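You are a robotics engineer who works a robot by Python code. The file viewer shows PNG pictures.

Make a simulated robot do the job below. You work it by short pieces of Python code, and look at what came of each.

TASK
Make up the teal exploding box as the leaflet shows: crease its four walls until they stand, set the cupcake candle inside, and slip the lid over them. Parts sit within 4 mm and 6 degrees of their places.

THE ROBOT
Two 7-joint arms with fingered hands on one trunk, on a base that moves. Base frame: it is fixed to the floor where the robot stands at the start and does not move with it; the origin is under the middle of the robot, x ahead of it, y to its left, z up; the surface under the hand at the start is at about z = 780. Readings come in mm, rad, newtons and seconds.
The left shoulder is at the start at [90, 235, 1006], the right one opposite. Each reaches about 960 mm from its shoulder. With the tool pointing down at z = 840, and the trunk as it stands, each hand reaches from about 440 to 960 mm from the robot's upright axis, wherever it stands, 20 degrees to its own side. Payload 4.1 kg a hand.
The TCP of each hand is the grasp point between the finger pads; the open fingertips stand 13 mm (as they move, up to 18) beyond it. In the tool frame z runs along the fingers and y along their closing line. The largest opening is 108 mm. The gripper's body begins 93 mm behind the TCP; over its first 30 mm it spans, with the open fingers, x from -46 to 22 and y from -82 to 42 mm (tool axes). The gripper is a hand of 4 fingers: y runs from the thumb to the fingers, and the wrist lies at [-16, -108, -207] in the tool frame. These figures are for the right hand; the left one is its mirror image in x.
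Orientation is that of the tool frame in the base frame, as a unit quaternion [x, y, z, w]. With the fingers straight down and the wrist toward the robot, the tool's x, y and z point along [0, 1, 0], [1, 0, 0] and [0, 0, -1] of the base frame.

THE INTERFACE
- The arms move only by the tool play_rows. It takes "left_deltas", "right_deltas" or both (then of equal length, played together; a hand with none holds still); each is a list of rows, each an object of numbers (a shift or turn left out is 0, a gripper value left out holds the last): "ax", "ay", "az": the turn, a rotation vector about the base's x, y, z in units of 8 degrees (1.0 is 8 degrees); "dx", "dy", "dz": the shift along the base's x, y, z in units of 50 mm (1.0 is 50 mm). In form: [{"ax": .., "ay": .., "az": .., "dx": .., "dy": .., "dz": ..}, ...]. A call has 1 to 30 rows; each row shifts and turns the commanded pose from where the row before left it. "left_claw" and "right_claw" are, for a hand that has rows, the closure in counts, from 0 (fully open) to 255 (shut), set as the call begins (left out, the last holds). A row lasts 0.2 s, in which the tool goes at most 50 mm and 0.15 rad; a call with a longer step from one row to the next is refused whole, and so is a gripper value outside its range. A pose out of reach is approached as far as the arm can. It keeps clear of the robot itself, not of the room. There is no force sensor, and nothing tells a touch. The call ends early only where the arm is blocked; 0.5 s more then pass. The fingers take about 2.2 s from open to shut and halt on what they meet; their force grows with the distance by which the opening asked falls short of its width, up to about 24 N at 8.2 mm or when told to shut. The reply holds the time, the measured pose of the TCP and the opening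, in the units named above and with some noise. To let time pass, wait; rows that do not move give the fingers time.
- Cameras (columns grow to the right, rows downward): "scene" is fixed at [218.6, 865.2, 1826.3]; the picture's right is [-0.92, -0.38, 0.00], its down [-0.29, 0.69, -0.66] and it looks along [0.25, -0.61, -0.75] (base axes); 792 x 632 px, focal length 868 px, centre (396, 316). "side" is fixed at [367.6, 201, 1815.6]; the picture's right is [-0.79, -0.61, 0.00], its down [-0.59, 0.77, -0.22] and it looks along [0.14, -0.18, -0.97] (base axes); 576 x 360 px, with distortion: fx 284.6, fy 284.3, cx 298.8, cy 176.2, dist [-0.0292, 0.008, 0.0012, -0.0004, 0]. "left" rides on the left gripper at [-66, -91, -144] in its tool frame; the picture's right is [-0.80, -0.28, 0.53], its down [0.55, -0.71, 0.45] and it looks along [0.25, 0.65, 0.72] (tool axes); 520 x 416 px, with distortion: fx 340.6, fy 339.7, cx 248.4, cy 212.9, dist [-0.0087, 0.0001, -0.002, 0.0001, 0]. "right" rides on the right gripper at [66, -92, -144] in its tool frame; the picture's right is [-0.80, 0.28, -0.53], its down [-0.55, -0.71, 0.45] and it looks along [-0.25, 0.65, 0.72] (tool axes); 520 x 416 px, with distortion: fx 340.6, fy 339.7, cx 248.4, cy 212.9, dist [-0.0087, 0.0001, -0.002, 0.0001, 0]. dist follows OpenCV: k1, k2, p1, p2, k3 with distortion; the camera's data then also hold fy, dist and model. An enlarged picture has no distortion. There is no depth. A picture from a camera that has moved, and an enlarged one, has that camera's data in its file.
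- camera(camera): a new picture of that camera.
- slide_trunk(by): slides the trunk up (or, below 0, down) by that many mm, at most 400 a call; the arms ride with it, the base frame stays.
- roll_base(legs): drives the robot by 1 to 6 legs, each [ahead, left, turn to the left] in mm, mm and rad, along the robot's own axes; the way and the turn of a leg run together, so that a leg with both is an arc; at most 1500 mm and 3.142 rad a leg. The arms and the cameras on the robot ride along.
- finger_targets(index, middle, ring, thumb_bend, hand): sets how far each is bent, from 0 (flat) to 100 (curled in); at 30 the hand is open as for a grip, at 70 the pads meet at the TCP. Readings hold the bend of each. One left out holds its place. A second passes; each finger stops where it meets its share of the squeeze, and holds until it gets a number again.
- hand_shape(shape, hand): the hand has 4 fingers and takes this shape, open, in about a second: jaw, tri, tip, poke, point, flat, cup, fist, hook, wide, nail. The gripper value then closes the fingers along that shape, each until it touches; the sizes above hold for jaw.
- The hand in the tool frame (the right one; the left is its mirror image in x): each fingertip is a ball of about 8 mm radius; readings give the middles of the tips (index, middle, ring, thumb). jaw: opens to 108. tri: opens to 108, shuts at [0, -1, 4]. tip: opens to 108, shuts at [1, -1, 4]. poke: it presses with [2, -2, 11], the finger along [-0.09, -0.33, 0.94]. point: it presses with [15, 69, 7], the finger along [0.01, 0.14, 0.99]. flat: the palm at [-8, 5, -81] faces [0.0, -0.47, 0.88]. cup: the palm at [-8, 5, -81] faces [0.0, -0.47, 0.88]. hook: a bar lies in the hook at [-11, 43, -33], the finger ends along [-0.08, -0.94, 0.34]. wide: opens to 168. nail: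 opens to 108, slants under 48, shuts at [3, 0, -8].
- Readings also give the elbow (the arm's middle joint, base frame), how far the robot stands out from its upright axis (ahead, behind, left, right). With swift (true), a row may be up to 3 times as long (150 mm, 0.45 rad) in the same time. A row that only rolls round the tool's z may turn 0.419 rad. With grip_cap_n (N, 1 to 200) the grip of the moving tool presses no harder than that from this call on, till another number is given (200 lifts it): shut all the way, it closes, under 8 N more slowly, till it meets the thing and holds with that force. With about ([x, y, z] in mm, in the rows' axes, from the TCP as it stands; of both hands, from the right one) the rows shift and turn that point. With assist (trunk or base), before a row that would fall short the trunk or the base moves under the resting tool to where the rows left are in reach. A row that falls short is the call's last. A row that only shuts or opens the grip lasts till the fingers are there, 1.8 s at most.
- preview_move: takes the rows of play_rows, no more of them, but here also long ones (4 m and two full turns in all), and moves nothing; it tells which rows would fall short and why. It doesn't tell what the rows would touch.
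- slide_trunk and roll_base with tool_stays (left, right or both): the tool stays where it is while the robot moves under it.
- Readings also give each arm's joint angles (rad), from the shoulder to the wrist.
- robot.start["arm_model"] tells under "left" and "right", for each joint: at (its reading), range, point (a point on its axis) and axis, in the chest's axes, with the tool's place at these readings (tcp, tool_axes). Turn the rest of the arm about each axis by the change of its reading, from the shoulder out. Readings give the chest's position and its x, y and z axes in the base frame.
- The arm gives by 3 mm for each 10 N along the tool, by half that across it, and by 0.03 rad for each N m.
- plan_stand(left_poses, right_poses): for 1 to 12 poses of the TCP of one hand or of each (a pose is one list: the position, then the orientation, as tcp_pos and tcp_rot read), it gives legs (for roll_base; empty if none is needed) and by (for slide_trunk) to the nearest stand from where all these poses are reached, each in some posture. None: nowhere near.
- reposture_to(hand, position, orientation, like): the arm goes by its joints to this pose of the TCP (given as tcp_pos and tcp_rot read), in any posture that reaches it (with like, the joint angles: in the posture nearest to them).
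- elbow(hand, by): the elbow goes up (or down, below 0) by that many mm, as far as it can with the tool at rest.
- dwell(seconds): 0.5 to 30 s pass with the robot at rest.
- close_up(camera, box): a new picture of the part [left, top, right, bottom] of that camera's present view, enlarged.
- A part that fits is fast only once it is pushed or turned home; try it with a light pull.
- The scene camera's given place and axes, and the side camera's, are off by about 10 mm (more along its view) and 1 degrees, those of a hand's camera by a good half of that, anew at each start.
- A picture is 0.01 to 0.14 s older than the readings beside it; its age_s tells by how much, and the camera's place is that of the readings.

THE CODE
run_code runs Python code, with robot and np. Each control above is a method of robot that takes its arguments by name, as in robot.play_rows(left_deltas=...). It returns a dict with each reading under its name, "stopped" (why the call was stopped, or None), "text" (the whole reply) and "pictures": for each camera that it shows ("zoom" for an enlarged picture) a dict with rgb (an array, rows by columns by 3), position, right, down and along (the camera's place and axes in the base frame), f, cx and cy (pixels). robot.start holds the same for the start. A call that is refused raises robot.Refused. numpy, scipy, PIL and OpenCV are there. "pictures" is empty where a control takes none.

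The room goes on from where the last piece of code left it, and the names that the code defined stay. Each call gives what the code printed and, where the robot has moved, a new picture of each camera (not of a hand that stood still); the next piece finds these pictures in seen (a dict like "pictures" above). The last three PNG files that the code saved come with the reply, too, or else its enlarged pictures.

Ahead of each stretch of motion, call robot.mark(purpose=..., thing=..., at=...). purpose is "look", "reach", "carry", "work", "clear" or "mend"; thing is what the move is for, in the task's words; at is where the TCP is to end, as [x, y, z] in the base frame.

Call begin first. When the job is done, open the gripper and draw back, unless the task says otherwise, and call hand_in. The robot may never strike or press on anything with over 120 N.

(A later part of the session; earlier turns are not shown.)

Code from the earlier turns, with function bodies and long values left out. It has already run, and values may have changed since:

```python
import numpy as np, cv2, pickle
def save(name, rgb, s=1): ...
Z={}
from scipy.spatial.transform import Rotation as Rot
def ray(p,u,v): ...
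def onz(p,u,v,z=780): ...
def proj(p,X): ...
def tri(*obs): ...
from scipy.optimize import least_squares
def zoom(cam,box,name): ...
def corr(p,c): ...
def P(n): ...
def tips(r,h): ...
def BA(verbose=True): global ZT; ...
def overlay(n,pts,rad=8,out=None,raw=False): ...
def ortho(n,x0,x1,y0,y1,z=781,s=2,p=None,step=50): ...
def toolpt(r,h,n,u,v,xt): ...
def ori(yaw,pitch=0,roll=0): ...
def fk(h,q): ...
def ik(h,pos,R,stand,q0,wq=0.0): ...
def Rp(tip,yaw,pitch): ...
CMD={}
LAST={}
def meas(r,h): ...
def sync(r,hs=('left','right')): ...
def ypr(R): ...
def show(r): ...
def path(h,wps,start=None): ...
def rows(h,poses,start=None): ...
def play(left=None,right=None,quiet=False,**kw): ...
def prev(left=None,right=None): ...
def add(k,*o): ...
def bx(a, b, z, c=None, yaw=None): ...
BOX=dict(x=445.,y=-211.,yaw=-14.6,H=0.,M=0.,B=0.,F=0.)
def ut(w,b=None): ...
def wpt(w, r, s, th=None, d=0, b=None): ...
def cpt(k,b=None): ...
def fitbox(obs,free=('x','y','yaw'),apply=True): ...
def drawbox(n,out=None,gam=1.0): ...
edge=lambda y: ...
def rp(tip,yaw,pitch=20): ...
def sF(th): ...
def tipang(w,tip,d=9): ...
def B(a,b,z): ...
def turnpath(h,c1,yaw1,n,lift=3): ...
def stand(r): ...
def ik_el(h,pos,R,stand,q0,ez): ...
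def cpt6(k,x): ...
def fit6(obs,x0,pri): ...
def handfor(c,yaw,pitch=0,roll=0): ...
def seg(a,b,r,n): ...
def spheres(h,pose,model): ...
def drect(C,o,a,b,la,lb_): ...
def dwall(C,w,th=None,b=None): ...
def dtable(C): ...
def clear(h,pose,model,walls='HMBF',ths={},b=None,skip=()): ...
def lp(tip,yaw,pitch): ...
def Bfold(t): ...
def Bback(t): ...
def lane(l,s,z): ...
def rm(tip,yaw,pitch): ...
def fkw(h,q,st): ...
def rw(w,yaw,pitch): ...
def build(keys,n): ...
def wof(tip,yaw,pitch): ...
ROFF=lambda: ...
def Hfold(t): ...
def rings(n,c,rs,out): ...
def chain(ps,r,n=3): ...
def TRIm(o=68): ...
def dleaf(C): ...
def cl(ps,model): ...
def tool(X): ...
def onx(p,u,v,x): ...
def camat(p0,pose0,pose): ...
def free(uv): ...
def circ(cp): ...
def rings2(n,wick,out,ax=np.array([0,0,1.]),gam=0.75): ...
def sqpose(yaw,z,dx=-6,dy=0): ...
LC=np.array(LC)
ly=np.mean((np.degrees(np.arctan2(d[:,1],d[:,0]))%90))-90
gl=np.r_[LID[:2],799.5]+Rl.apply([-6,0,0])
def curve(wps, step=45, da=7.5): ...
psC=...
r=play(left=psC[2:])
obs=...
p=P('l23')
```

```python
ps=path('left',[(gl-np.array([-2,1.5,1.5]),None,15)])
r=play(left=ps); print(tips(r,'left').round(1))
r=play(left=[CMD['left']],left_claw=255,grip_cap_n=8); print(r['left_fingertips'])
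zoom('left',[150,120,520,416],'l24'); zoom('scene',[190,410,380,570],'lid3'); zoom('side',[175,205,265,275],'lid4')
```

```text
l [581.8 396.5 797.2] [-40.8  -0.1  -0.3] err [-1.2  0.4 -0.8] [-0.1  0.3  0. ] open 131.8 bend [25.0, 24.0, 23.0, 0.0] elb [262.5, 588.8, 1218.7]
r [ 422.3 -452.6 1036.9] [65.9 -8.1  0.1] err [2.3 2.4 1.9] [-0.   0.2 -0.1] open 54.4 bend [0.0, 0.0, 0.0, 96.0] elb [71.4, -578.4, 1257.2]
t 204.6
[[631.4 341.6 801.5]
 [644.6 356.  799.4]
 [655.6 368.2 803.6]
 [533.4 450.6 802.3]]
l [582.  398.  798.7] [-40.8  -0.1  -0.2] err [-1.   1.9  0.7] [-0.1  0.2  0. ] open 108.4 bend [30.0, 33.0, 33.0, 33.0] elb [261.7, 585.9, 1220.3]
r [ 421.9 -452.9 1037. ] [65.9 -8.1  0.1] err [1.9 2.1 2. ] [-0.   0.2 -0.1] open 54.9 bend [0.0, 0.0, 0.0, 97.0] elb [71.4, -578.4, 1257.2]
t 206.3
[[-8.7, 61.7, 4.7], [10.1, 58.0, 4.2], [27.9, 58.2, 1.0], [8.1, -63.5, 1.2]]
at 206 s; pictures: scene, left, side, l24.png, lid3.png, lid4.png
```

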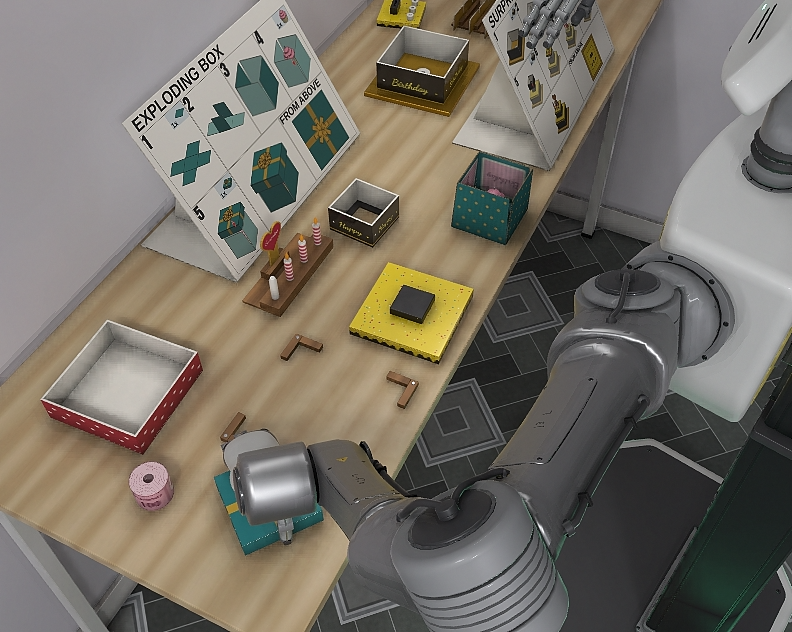

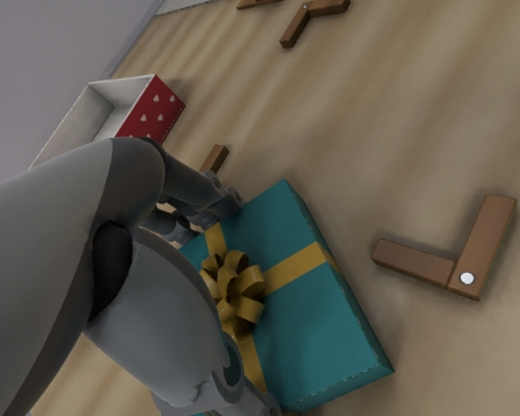

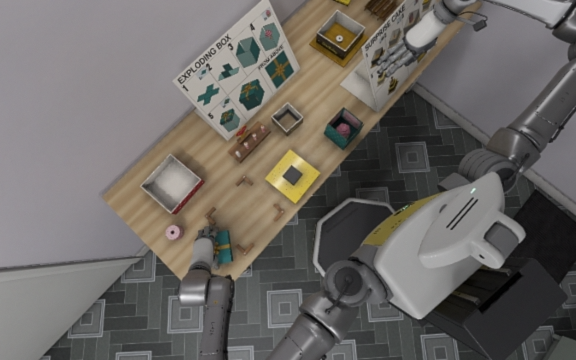

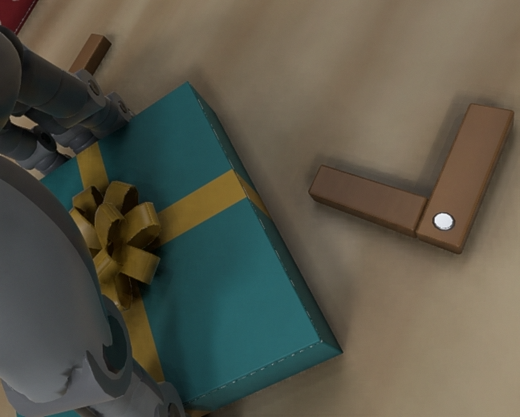

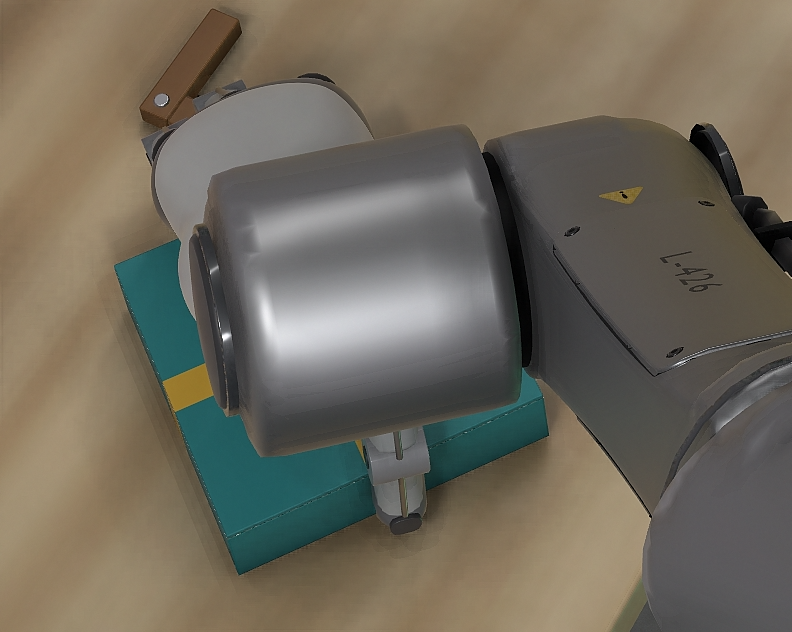

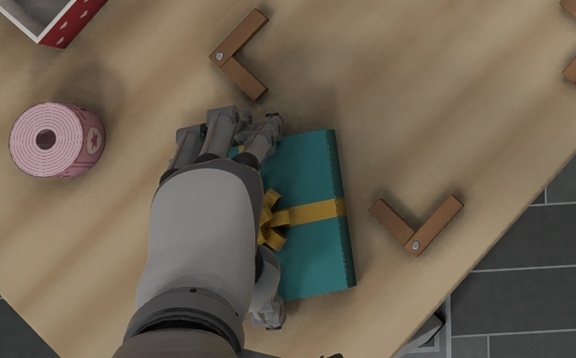

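```python
rg=LAST['r']; yb=BOX['yaw']; Rb=ori(yb-180)
tg=np.array([BOX['x']-1.5,BOX['y'],912])-Rb.apply([5,-2.5,0])
c=CMD['left'][0]
psE=path('left',[(c+[0,0,10],None,10),(c+[0,0,35],None,25)])+curve([(*(c+[0,0,35]),ly),(595,375,868,ly),(640,260,912,-45),(648,80,932,-55),(570,-110,935,-78),(*(tg+[10,14,14]),yb-180),(*tg,yb-180)],step=42)
print(len(psE)); t=robot.preview_move(left_deltas=rows('left',psE))['text']; print(t); assert 'every row is in reach' in t
robot.mark(purpose='carry',thing='lid',at=[float(tg[0].round()),float(tg[1].round()),868])
r=play(left=psE); print(r['left_fingertips'],r['left_joint angles'])
zoom('left',[150,120,520,416],'l25'); zoom('scene',[415,110,575,250],'c21'); zoom('right',[130,40,330,230],'r22')
```

```text
20
every row is in reach
left fingertips at the last pose, as now bent (base frame): [[463.0, -282.0, 909.0], [483.0, -279.0, 909.0], [501.0, -281.0, 913.0], [491.0, -158.0, 911.0]]
l [ 478.5 -219.   911.3] [-94.9  -0.1  -0.2] err [ 0.4  3.2 -0.7] [ 0.1  0.2 -0.2] open 100.2 bend [31.0, 33.0, 33.0, 34.0] elb [592.1, 217.2, 1182.0]
r [ 421.2 -453.3 1035.5] [65.9 -8.1  0.1] err [1.2 1.7 0.5] [-0.   0.2 -0.1] open 54.7 bend [0.0, 0.0, 0.0, 97.0] elb [73.9, -579.0, 1257.5]
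t 211.6
[[-8.3, 60.6, 3.9], [10.2, 57.7, 5.0], [27.4, 58.1, 1.4], [8.1, -62.9, 1.2]] [1.676, 0.674, -1.51, 2.204, 1.227, -0.75, 0.677]
at 212 s; pictures: scene, left, side, l25.png, c21.png, r22.png
```

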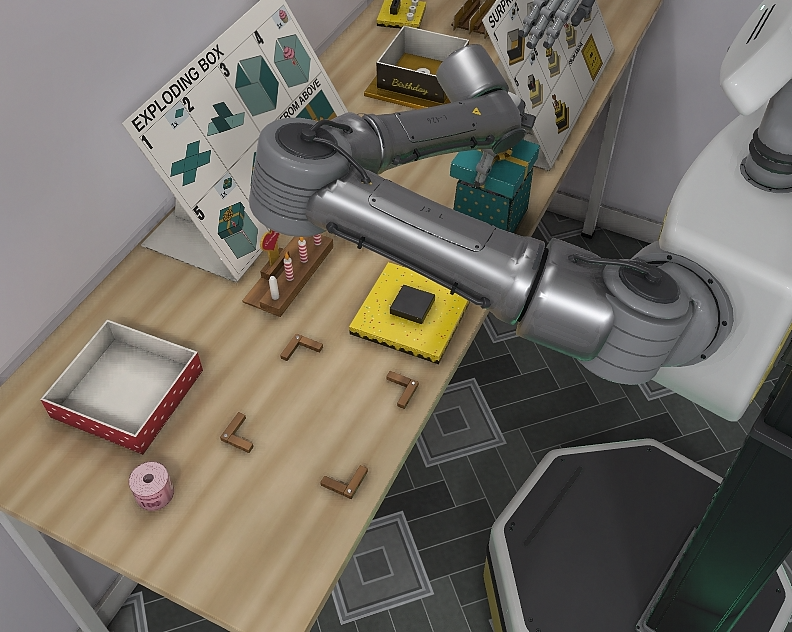

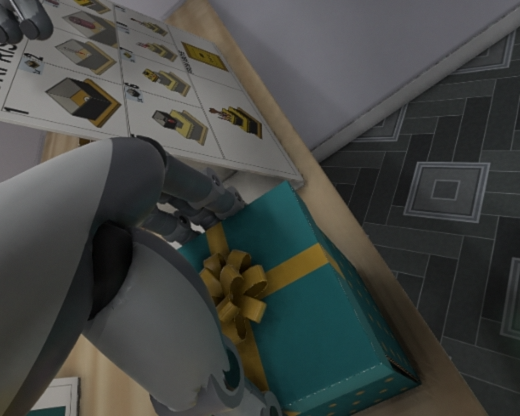

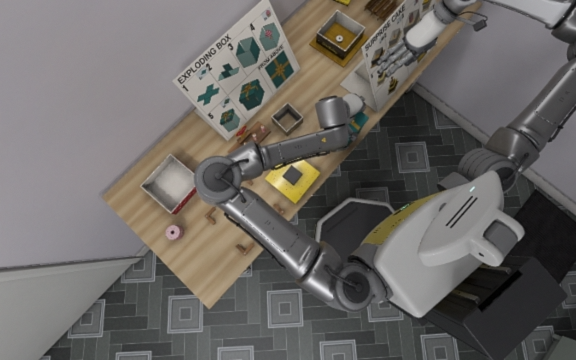

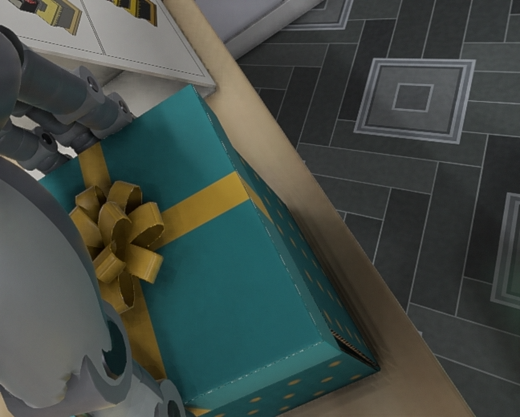

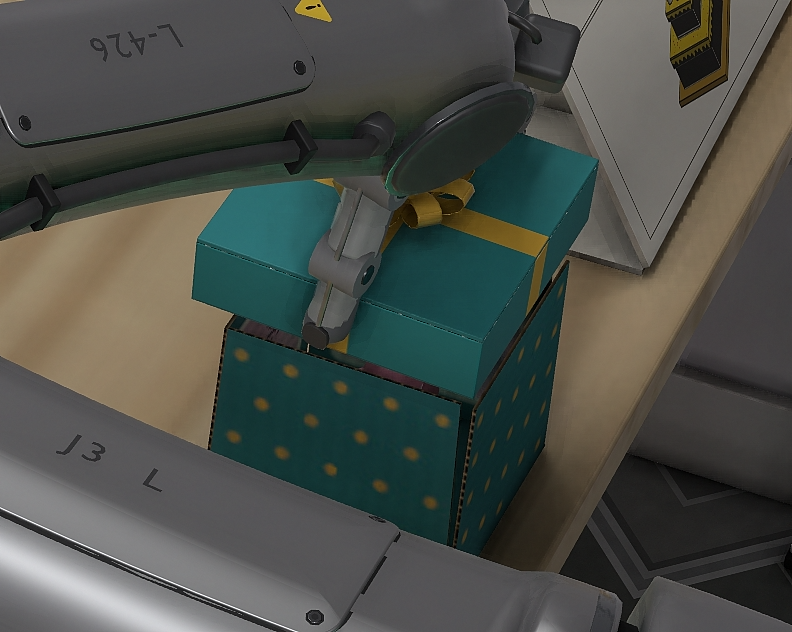

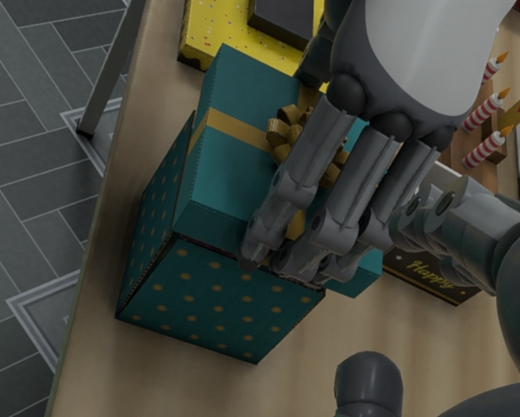

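```python
zoom('side',[315,95,387,145],'s19')
LS=53.8; LHt=27
SG={'HF':(1,1),'HM':(-1,1),'MB':(-1,-1),'BF':(1,-1)}
def lidpt(k,x):
    sx,sy=SG[k[:2]]; R=Rot.from_euler('zyx',x[3:6],degrees=True)
    return x[:3]+R.apply([sx*LS,sy*LS,0 if k[2]=='t' else -LHt])
def fitlid(obs,x0):
    Q={n:P(n) for k,n,u,v in obs}
    def f(x): return np.concatenate([(proj(Q[n],lidpt(k,x))[0]-[u,v])*np.linalg.norm(x[:3]-Q[n]['position'])/Q[n]['f'] for k,n,u,v in obs])
    s=least_squares(f,x0,loss='soft_l1'); print('lid top centre, yaw/pitch/roll',s.x.round(2)); print([(o[0],o[1],e.round(1).tolist()) for o,e in zip(obs,s.fun.reshape(-1,2))]); return s.x
def drawlid(n,x,im=None):
    im=drawbox(n,None,0.75) if im is None else im; p=P(n)
    for t in 'tb':
        q=proj(p,np.array([lidpt(k+t,x) for k in SG])); cv2.polylines(im,[np.round(q*8).astype(np.int32)],True,(255,0,255),1,cv2.LINE_AA,3)
    return im
lo=[('HFt','c21',196,241),('HMt','c21',482,339),('MBt','c21',599,158),('HFb','c21',192,298),('HMb','c21',473,396),('HMt','r22',221,43),('MBb','r22',173,229),('BFb','r22',355,298),('MBt','l25',191,85),('HMt','l25',323,341),('HMb','l25',345,356)]
xl=fitlid(lo,np.array([484,-219,920,-4.8,0,0.]))
save('ov1.png',drawlid('c21',xl)); save('ov2.png',np.hstack([drawlid('r22',xl),drawlid('l25',xl)])); save('ov3.png',drawlid('s19',xl))
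print(BOX)
```

```text
lid top centre, yaw/pitch/roll [ 485.6 -219.5  917.5   -5.6   -1.3   -0.1]
[('HFt', 'c21', [0.2, -0.1]), ('HMt', 'c21', [-0.2, 0.7]), ('MBt', 'c21', [-0.2, 1.5]), ('HFb', 'c21', [-0.1, 0.6]), ('HMb', 'c21', [-0.3, 1.3]), ('HMt', 'r22', [2.3, -0.6]), ('MBb', 'r22', [1.1, -0.8]), ('BFb', 'r22', [-0.1, -0.5]), ('MBt', 'l25', [0.7, -0.6]), ('HMt', 'l25', [-0.2, -2.2]), ('HMb', 'l25', [-1.4, -3.0])]
{'x': 484.79019562723494, 'y': -220.13688575632423, 'yaw': 85.23706084707678, 'H': 93.81226086376712, 'M': 89.95426948230441, 'B': 93.61873647930877, 'F': 92.4855410331624}
at 212 s; pictures: ov1.png, ov2.png, ov3.png
```

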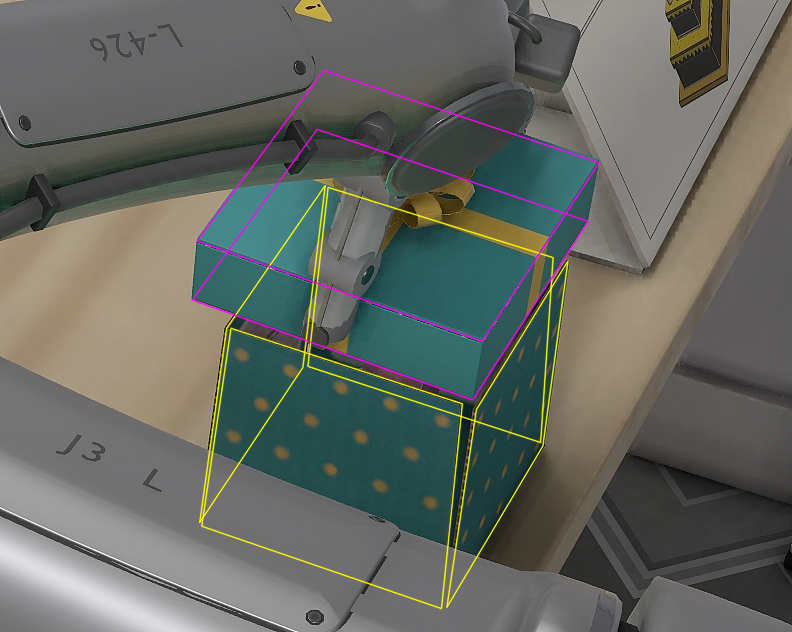

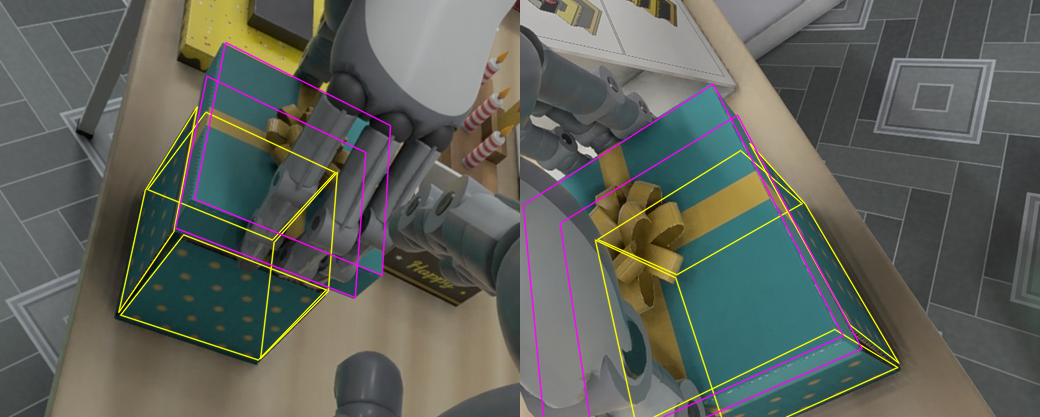

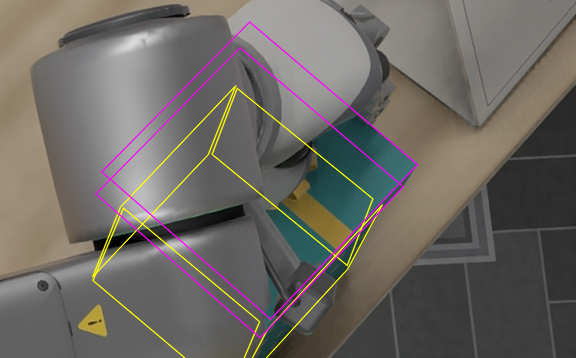

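```python
p=P('r22'); sh=np.mean([proj(p,cpt(k))[0]-uv for k,uv in[('cBM',(116,317)),('cFB',(256,363)),('M2',(195,110))]],0); print(sh)
lo=[('HFt','c21',196,241),('HMt','c21',482,339),('MBt','c21',599,158),('HFb','c21',192,298),('HMb','c21',473,396),('MBt','s19',417,165)]+[(k,'r22',u+sh[0],v+sh[1]) for k,u,v in[('HMt',221,43),('MBb',173,229),('BFb',355,298)]]
xl=fitlid(lo,xl)
bc=np.mean([lidpt(k+'b',xl) for k in SG],0); Rbx=Rot.from_euler('z',BOX['yaw']-90,degrees=True)
print('bottom centre in box frame',Rbx.inv().apply(bc-[BOX['x'],BOX['y'],0]),[lidpt(k+'b',xl)[2].round(1) for k in SG])
pL,RL=meas(LAST['r'],'left'); print(tool(xl[:3]),CMD['left'][0])
```

```text
[ 2.4 -3.5]
lid top centre, yaw/pitch/roll [ 485.4 -218.8  919.1   -5.4   -1.4   -0.5]
[('HFt', 'c21', [0.4, -0.4]), ('HMt', 'c21', [0.3, 0.3]), ('MBt', 'c21', [-0.0, 0.3]), ('HFb', 'c21', [0.1, 0.1]), ('HMb', 'c21', [0.1, 0.8]), ('MBt', 's19', [0.2, -0.8]), ('HMt', 'r22', [1.0, 0.0]), ('MBb', 'r22', [0.5, -0.1]), ('BFb', 'r22', [-0.3, -0.0])]
bottom centre in box frame [  1.2   1.2 892.1] [np.float64(893.1), np.float64(890.4), np.float64(891.1), np.float64(893.8)]
[ 6.8 -0.8 -7.8] [ 478.1 -222.2  912. ]
at 212 s; pictures: none, as the robot has not moved
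```

```python
c,Rc_=CMD['left']; Rn=Rot.from_euler('zyx',[0.6,1.2,0.3],degrees=True)*Rc_
c1=c+[-2.9,-1.0,0]
ps=path('left',[(c1+[0,0,-11],Rn,6),(c1+[0,0,-23],None,4)])
r=play(left=ps); print(r['left_fingertips'])
zoom('left',[150,120,520,416],'l26'); zoom('scene',[425,125,565,250],'c22'); zoom('right',[140,55,300,215],'r23'); zoom('side',[315,95,387,145],'s20')
save('c22.png',Z['c22']['rgb']); save('ov2.png',(255*(np.hstack([Z['r23']['rgb'],Z['l26']['rgb']])/255.)**0.7).astype(np.uint8)); save('s20.png',Z['s20']['rgb'])
```

```text
l [ 475.2 -221.2  889. ] [-94.5  -0.5  -1.3] err [0. 2. 0.] [ 0.3  0.  -0.3] open 100.7 bend [31.0, 33.0, 33.0, 34.0] elb [593.0, 208.4, 1163.5]
r [ 421.2 -453.4 1035.5] [65.9 -8.1  0.1] err [1.2 1.6 0.5] [-0.   0.2 -0.1] open 54.4 bend [0.0, 0.0, 0.0, 96.0] elb [73.9, -579.0, 1257.5]
t 213.1
[[-8.9, 60.9, 3.8], [9.6, 58.2, 4.5], [28.2, 58.2, 0.4], [8.1, -62.9, 1.2]]
at 213 s; pictures: scene, left, side, c22.png, ov2.png, s20.png
```

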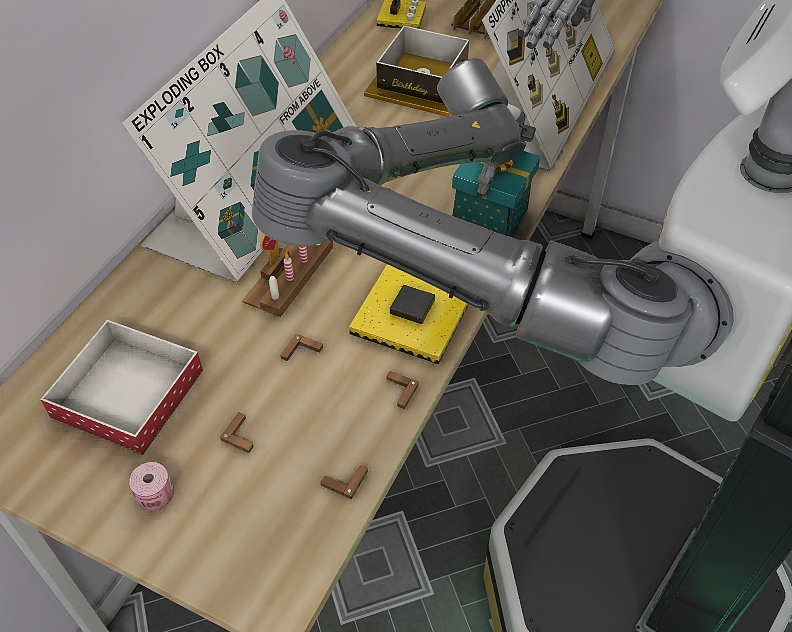

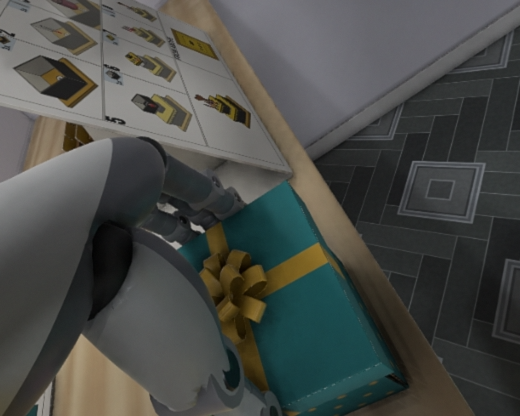

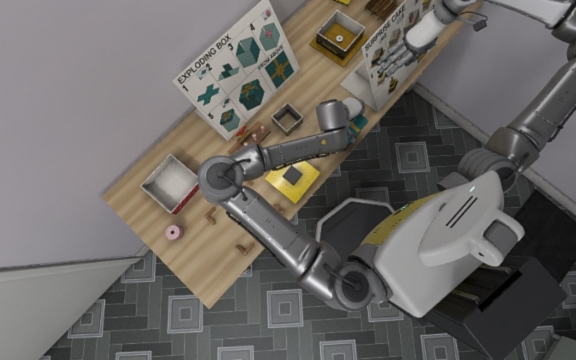

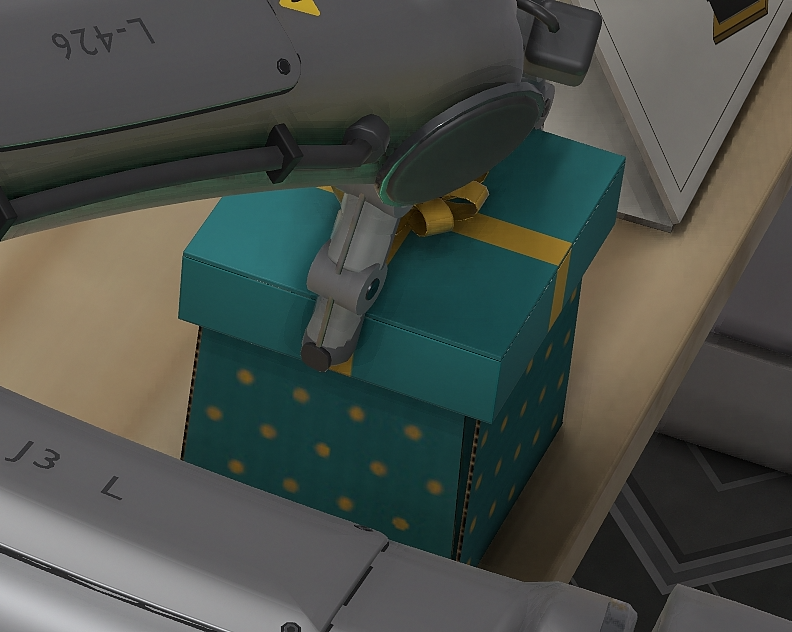

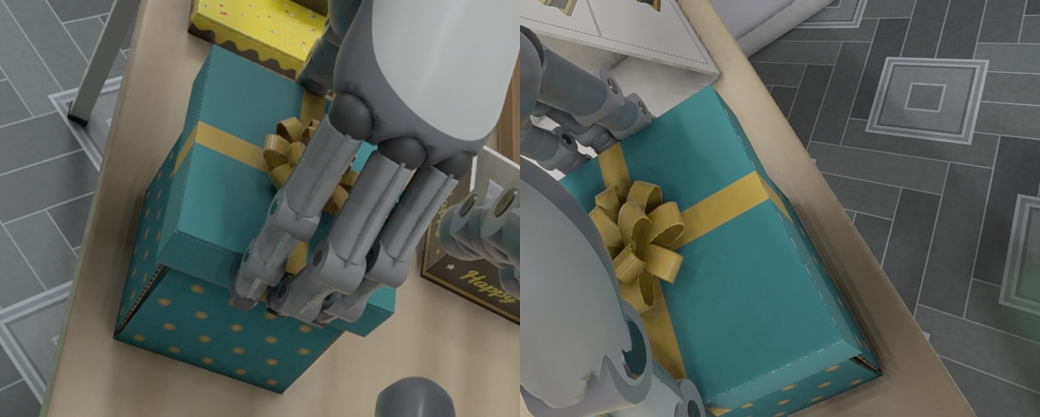

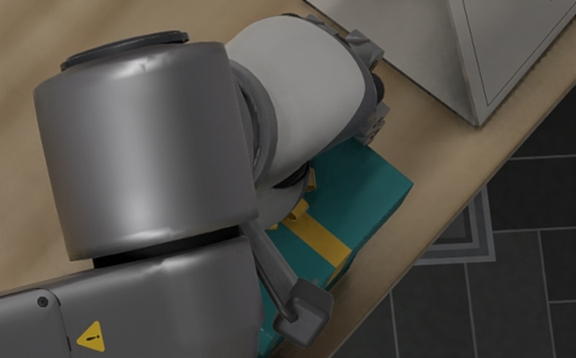

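```python
p=P('r23'); sh=np.mean([proj(p,cpt(k))[0]-uv for k,uv in[('cBM',(113,337)),('cFB',(281,393))]],0); print(sh)
lo=[('HFt','c22',183,256),('HMt','c22',500,361),('MBt','c22',625,158),('HFb','c22',178,318),('HMb','c22',491,423),('MBt','s20',413,183)]+[(k,'r23',u+sh[0],v+sh[1]) for k,u,v in[('HMt',215,46),('MBb',157,263),('BFb',363,337)]]
xl=fitlid(lo,xl)
bc=np.mean([lidpt(k+'b',xl) for k in SG],0); off=Rbx.inv().apply(bc-[BOX['x'],BOX['y'],0])
print('bottom centre in box frame',off,[lidpt(k+'b',xl)[2].round(1) for k in SG])
```

```text
[ 4.3 -4.7]
lid top centre, yaw/pitch/roll [ 482.2 -220.5  895.    -4.7   -0.4    0.1]
[('HFt', 'c22', [-0.3, -0.5]), ('HMt', 'c22', [0.0, -0.6]), ('MBt', 'c22', [-0.3, -0.1]), ('HFb', 'c22', [-0.2, 0.4]), ('HMb', 'c22', [-0.1, 0.3]), ('MBt', 's20', [-0.0, -0.1]), ('HMt', 'r23', [-1.1, 0.2]), ('MBb', 'r23', [-0.3, -0.6]), ('BFb', 'r23', [0.1, 0.2])]
bottom centre in box frame [ -2.3  -0.5 868. ] [np.float64(868.5), np.float64(867.7), np.float64(867.6), np.float64(868.3)]
at 213 s; pictures: none, as the robot has not moved
```

```python
c=CMD['left'][0]
ps=path('left',[(c+[1.2,0.4,-13],None,5),(c+[1.3,0.4,-18.7],None,3)])
r=play(left=ps); print(r['left_fingertips'])
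zoom('left',[150,120,520,416],'l27'); zoom('scene',[425,125,565,250],'c23'); zoom('right',[140,55,300,215],'r24'); zoom('side',[315,95,387,145],'s21')
save('c23.png',Z['c23']['rgb']); save('ov2.png',(255*(np.hstack([Z['r24']['rgb'],Z['l27']['rgb']])/255.)**0.7).astype(np.uint8)); save('s21.png',Z['s21']['rgb'])
```

```text
l [ 476.9 -221.5  871.3] [-94.5  -0.5  -1.3] err [0.4 1.3 1. ] [ 0.3  0.  -0.3] open 100.6 bend [31.0, 33.0, 33.0, 34.0] elb [596.3, 211.2, 1148.1]
r [ 421.3 -453.5 1035.4] [65.9 -8.1  0.1] err [1.3 1.5 0.4] [-0.   0.2 -0.1] open 54.6 bend [0.0, 0.0, 0.0, 97.0] elb [73.9, -579.0, 1257.5]
t 214.6
[[-8.4, 60.0, 4.2], [9.6, 58.2, 4.5], [28.2, 58.2, 0.4], [8.1, -62.9, 1.2]]
at 215 s; pictures: scene, left, side, c23.png, ov2.png, s21.png
```

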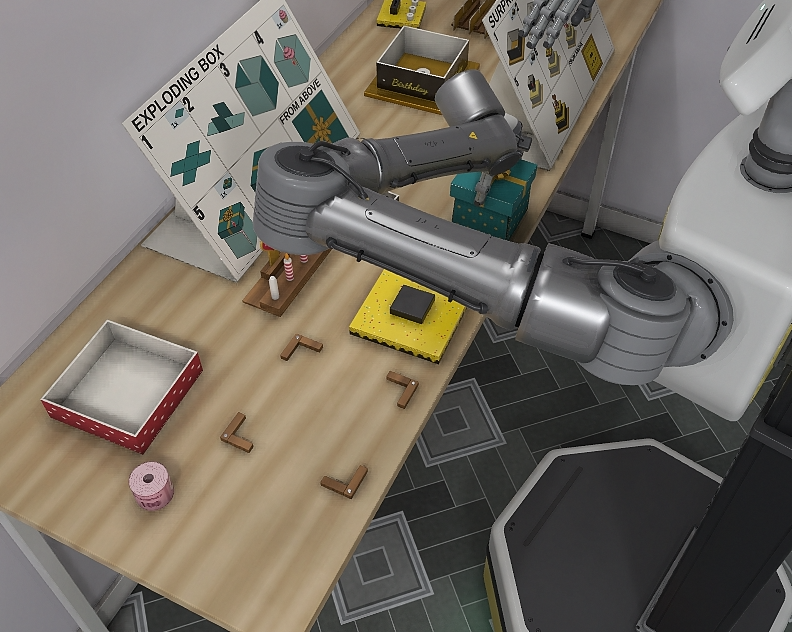

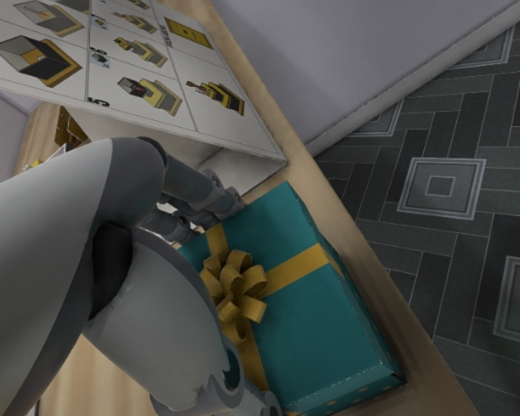

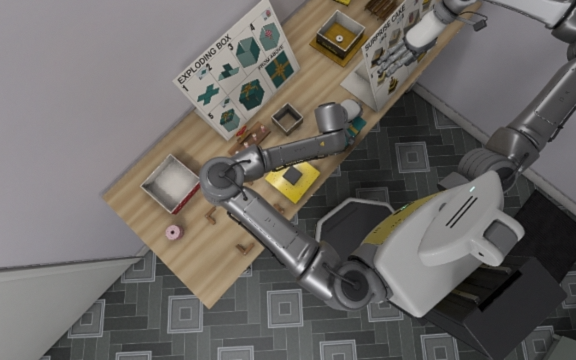

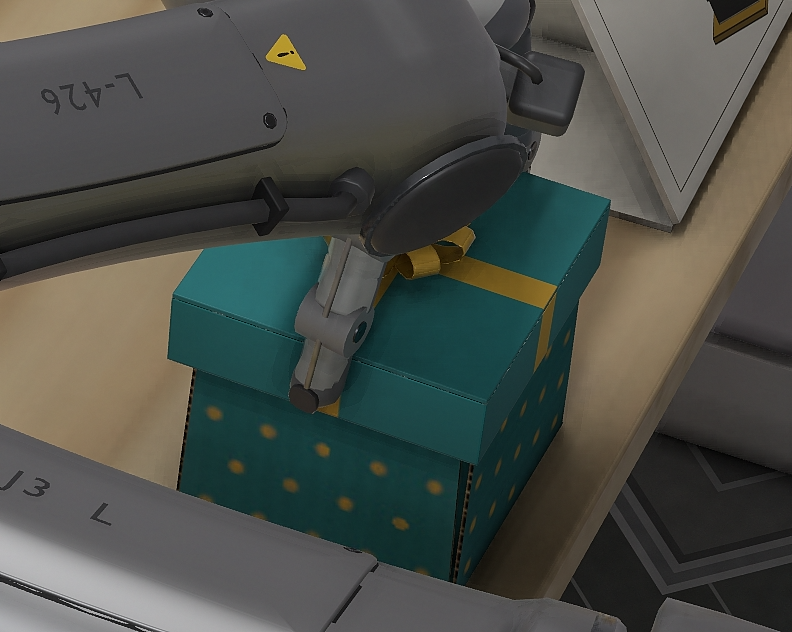

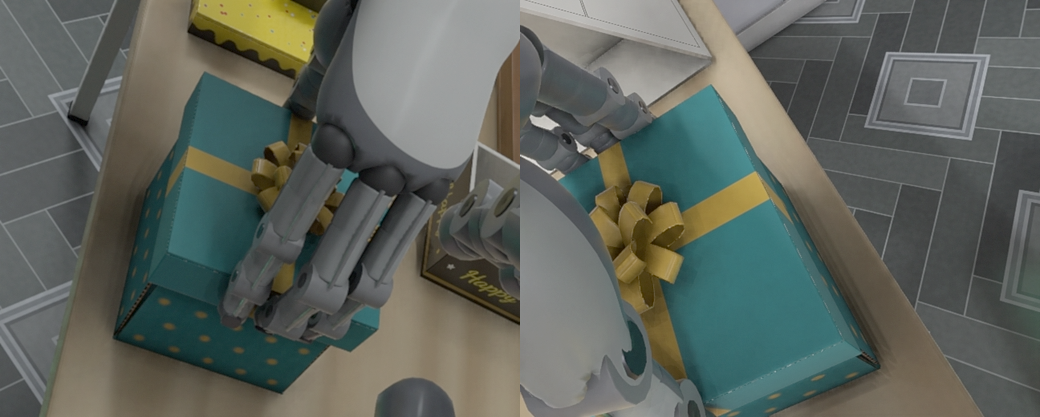

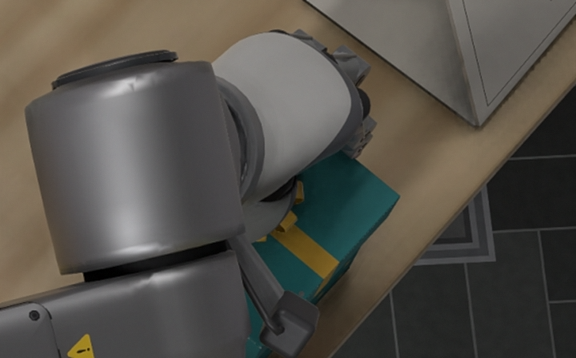

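```python
lo=[('HFt','c23',173,296),('HMt','c23',486,402),('MBt','c23',611,200),('HFb','c23',167,358),('HMb','c23',478,463),('MBt','s21',399,196)]+[(k,'r24',u+sh[0],v+sh[1]) for k,u,v in[('HMt',204,72),('MBb',147,280),('BFb',349,352)]]
xl=fitlid(lo,xl)
bc=np.mean([lidpt(k+'b',xl) for k in SG],0); off=Rbx.inv().apply(bc-[BOX['x'],BOX['y'],0])
print('bottom centre in box frame',off,[lidpt(k+'b',xl)[2].round(1) for k in SG]); print(cpt('M1'),cpt('H1'))
```

```text
lid top centre, yaw/pitch/roll [ 484.5 -220.1  877.4   -4.9   -0.5    0.1]
[('HFt', 'c23', [-0.3, -0.2]), ('HMt', 'c23', [0.0, -0.3]), ('MBt', 'c23', [-0.1, 0.0]), ('HFb', 'c23', [0.2, 0.2]), ('HMb', 'c23', [-0.4, 0.4]), ('MBt', 's21', [0.6, -0.0]), ('HMt', 'r24', [-0.3, -0.1]), ('MBb', 'r24', [0.4, 0.1]), ('BFb', 'r24', [-0.2, -0.0])]
bottom centre in box frame [ -0.    0.1 850.4] [np.float64(850.9), np.float64(850.0), np.float64(849.8), np.float64(850.7)]
[ 431.2 -260.3  875.5] [ 444.1 -172.9  875.3]
at 215 s; pictures: none, as the robot has not moved
```

```python
c,Rn=CMD['left']
ps=path('left',[(c+[0,0,18],None,9),(c+[0,0,70],None,26)])+curve([(*(c+[0,0,70]),-94.8),(520,-150,975,-88),(620,10,985,-75)],step=42)
t=robot.preview_move(left_deltas=rows('left',ps))['text']; print(t); assert 'every row is in reach' in t
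robot.mark(purpose='clear',thing='lid',at=[620,10,985])
r=play(left=[CMD['left']],left_claw=55)
assert r['left_opening']>122
r=play(left=ps)
zoom('scene',[425,125,565,250],'c24'); zoom('right',[140,55,300,215],'r25'); zoom('side',[308,102,380,152],'s22')
```

```text
every row is in reach
left fingertips at the last pose, as now bent (base frame): [[626.0, -49.0, 982.0], [644.0, -42.0, 982.0], [662.0, -37.0, 985.0], [611.0, 74.0, 984.0]]
l [ 476.8 -221.5  871.5] [-94.5  -0.5  -1.3] err [0.3 1.3 1.2] [ 0.3  0.  -0.3] open 132.3 bend [23.0, 24.0, 23.0, 0.0] elb [596.3, 211.2, 1148.1]
r [ 421.2 -453.5 1035.4] [65.9 -8.1  0.1] err [1.2 1.5 0.4] [-0.   0.2 -0.1] open 54.6 bend [0.0, 0.0, 0.0, 96.0] elb [73.9, -579.0, 1257.5]
t 216.0
l [619.3  10.5 985.9] [-74.8   0.1  -0.1] err [-0.7  0.5  0.9] [-0.1  0.1  0.2] open 132.2 bend [25.0, 24.0, 23.0, 0.0] elb [501.3, 446.4, 1232.7]
r [ 421.5 -453.5 1035.3] [65.9 -8.1  0.1] err [1.5 1.5 0.3] [-0.   0.2 -0.1] open 54.6 bend [0.0, 0.0, 0.0, 96.0] elb [71.3, -579.7, 1259.8]
t 218.8
at 219 s; pictures: scene, left, side, c24.png, r25.png, s22.png
```

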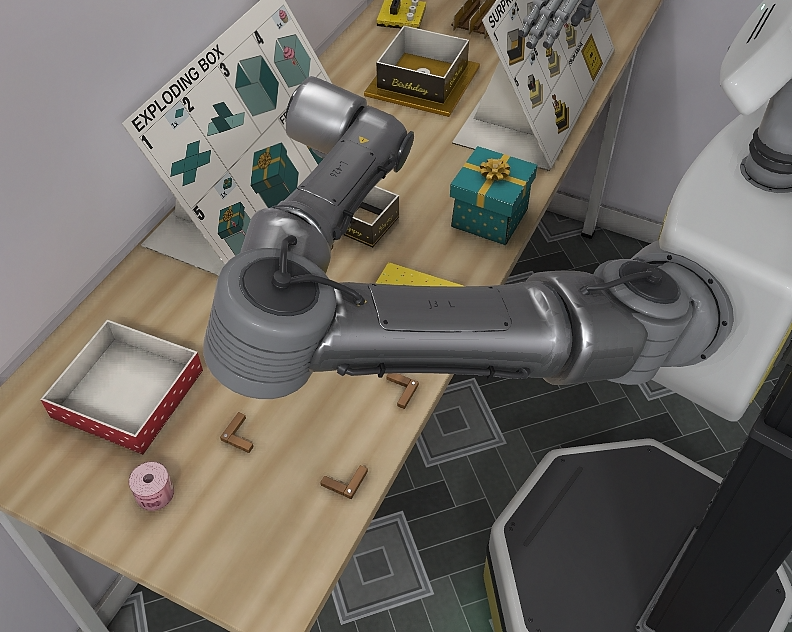

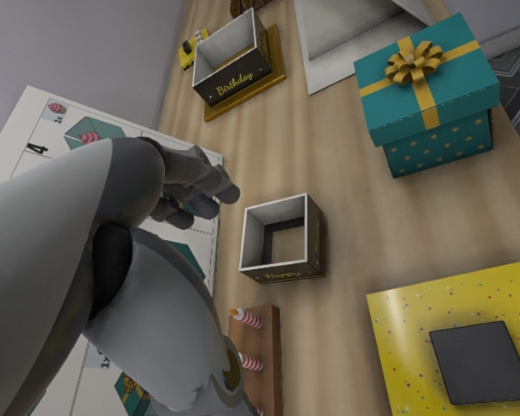

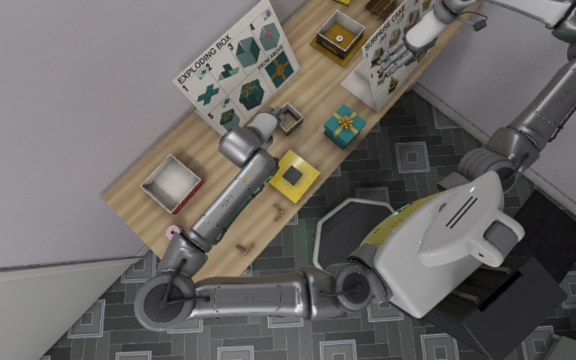

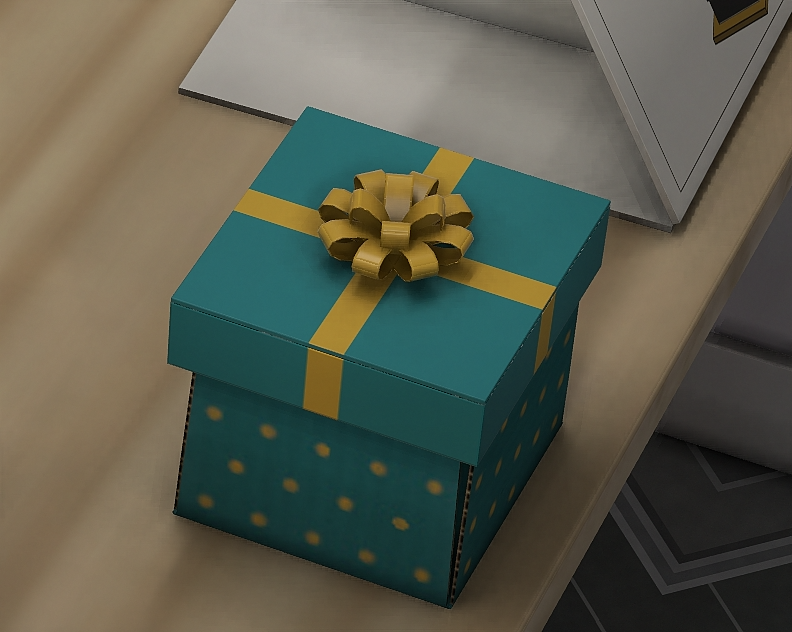

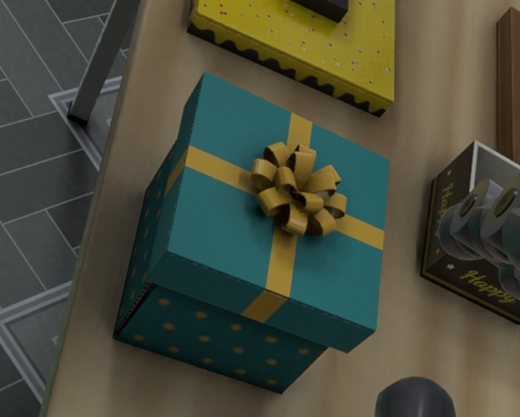

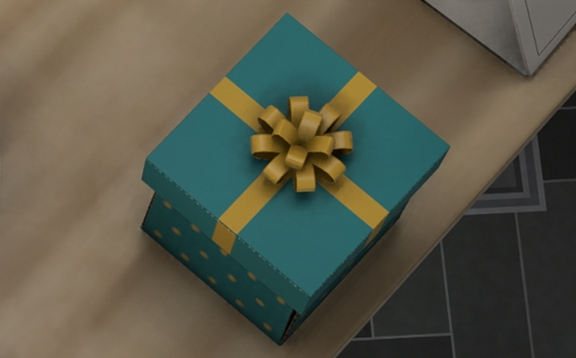

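```python
lo=[('HFt','c24',171,299),('HMt','c24',486,402),('MBt','c24',611,201),('BFt','c24',308,106),('HFb','c24',167,362),('HMb','c24',477,464),('BFt','s22',287,12),('MBt','s22',450,147),('HFt','s22',146,160),('HFb','s22',142,178)]
xl=fitlid(lo,xl)
fitbox([('cHF','c24',174,514),('cMH','c24',451,608),('cBM','c24',564,425),('cHF','s22',141,228),('cMH','s22',283,344)],free=('x','y','yaw'))
print('lid minus base',(xl[:2]-[BOX['x'],BOX['y']]).round(1),'yaw',round(xl[3]-(BOX['yaw']-90),1))
a=robot.start['pictures']['scene']['rgb']; b=robot.camera(camera='scene')['pictures']['scene']['rgb']
save('cmp.png',np.hstack([a,b]))
a=robot.start['pictures']['side']['rgb']; b=robot.camera(camera='side')['pictures']['side']['rgb']
save('cmp2.png',np.hstack([a,b]))
```

```text
lid top centre, yaw/pitch/roll [ 484.5 -219.9  876.8   -5.1    0.2   -0.1]
[('HFt', 'c24', [0.1, -0.2]), ('HMt', 'c24', [-0.3, 0.0]), ('MBt', 'c24', [0.0, -0.1]), ('BFt', 'c24', [-0.1, -0.1]), ('HFb', 'c24', [0.3, -0.0]), ('HMb', 'c24', [-0.0, 0.5]), ('BFt', 's22', [-0.1, 0.2]), ('MBt', 's22', [0.3, -0.2]), ('HFt', 's22', [-0.0, -0.8]), ('HFb', 's22', [-0.3, 0.8])]
{'x': 484.2, 'y': -219.9, 'yaw': 85.3, 'H': 93.8, 'M': 90.0, 'B': 93.6, 'F': 92.5}
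[('cHF', 'c24', [0.7, -0.8]), ('cMH', 'c24', [0.0, -0.3]), ('cBM', 'c24', [-0.5, -1.0]), ('cHF', 's22', [0.4, 0.3]), ('cMH', 's22', [-1.3, 1.4])]
lid minus base [0.3 0.1] yaw -0.4
at 219 s; pictures: cmp.png, cmp2.png
```

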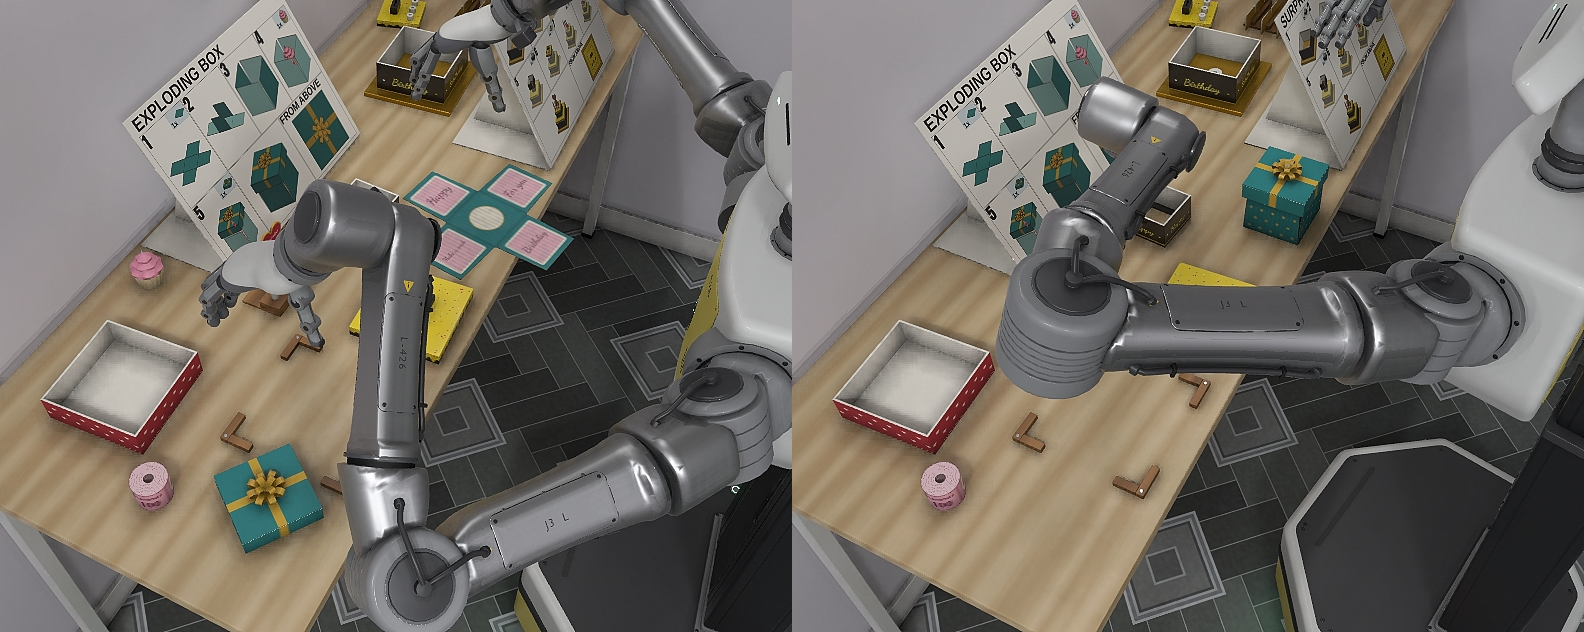

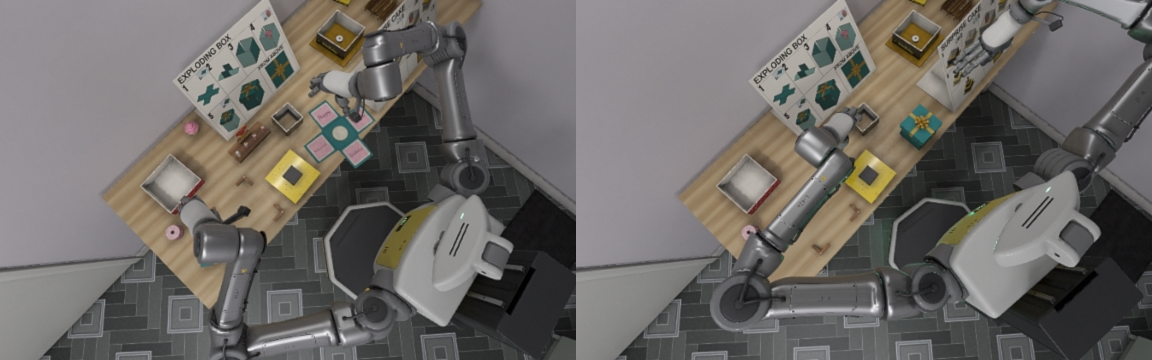

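Request:
hand_in()

```text
Handed in.
```

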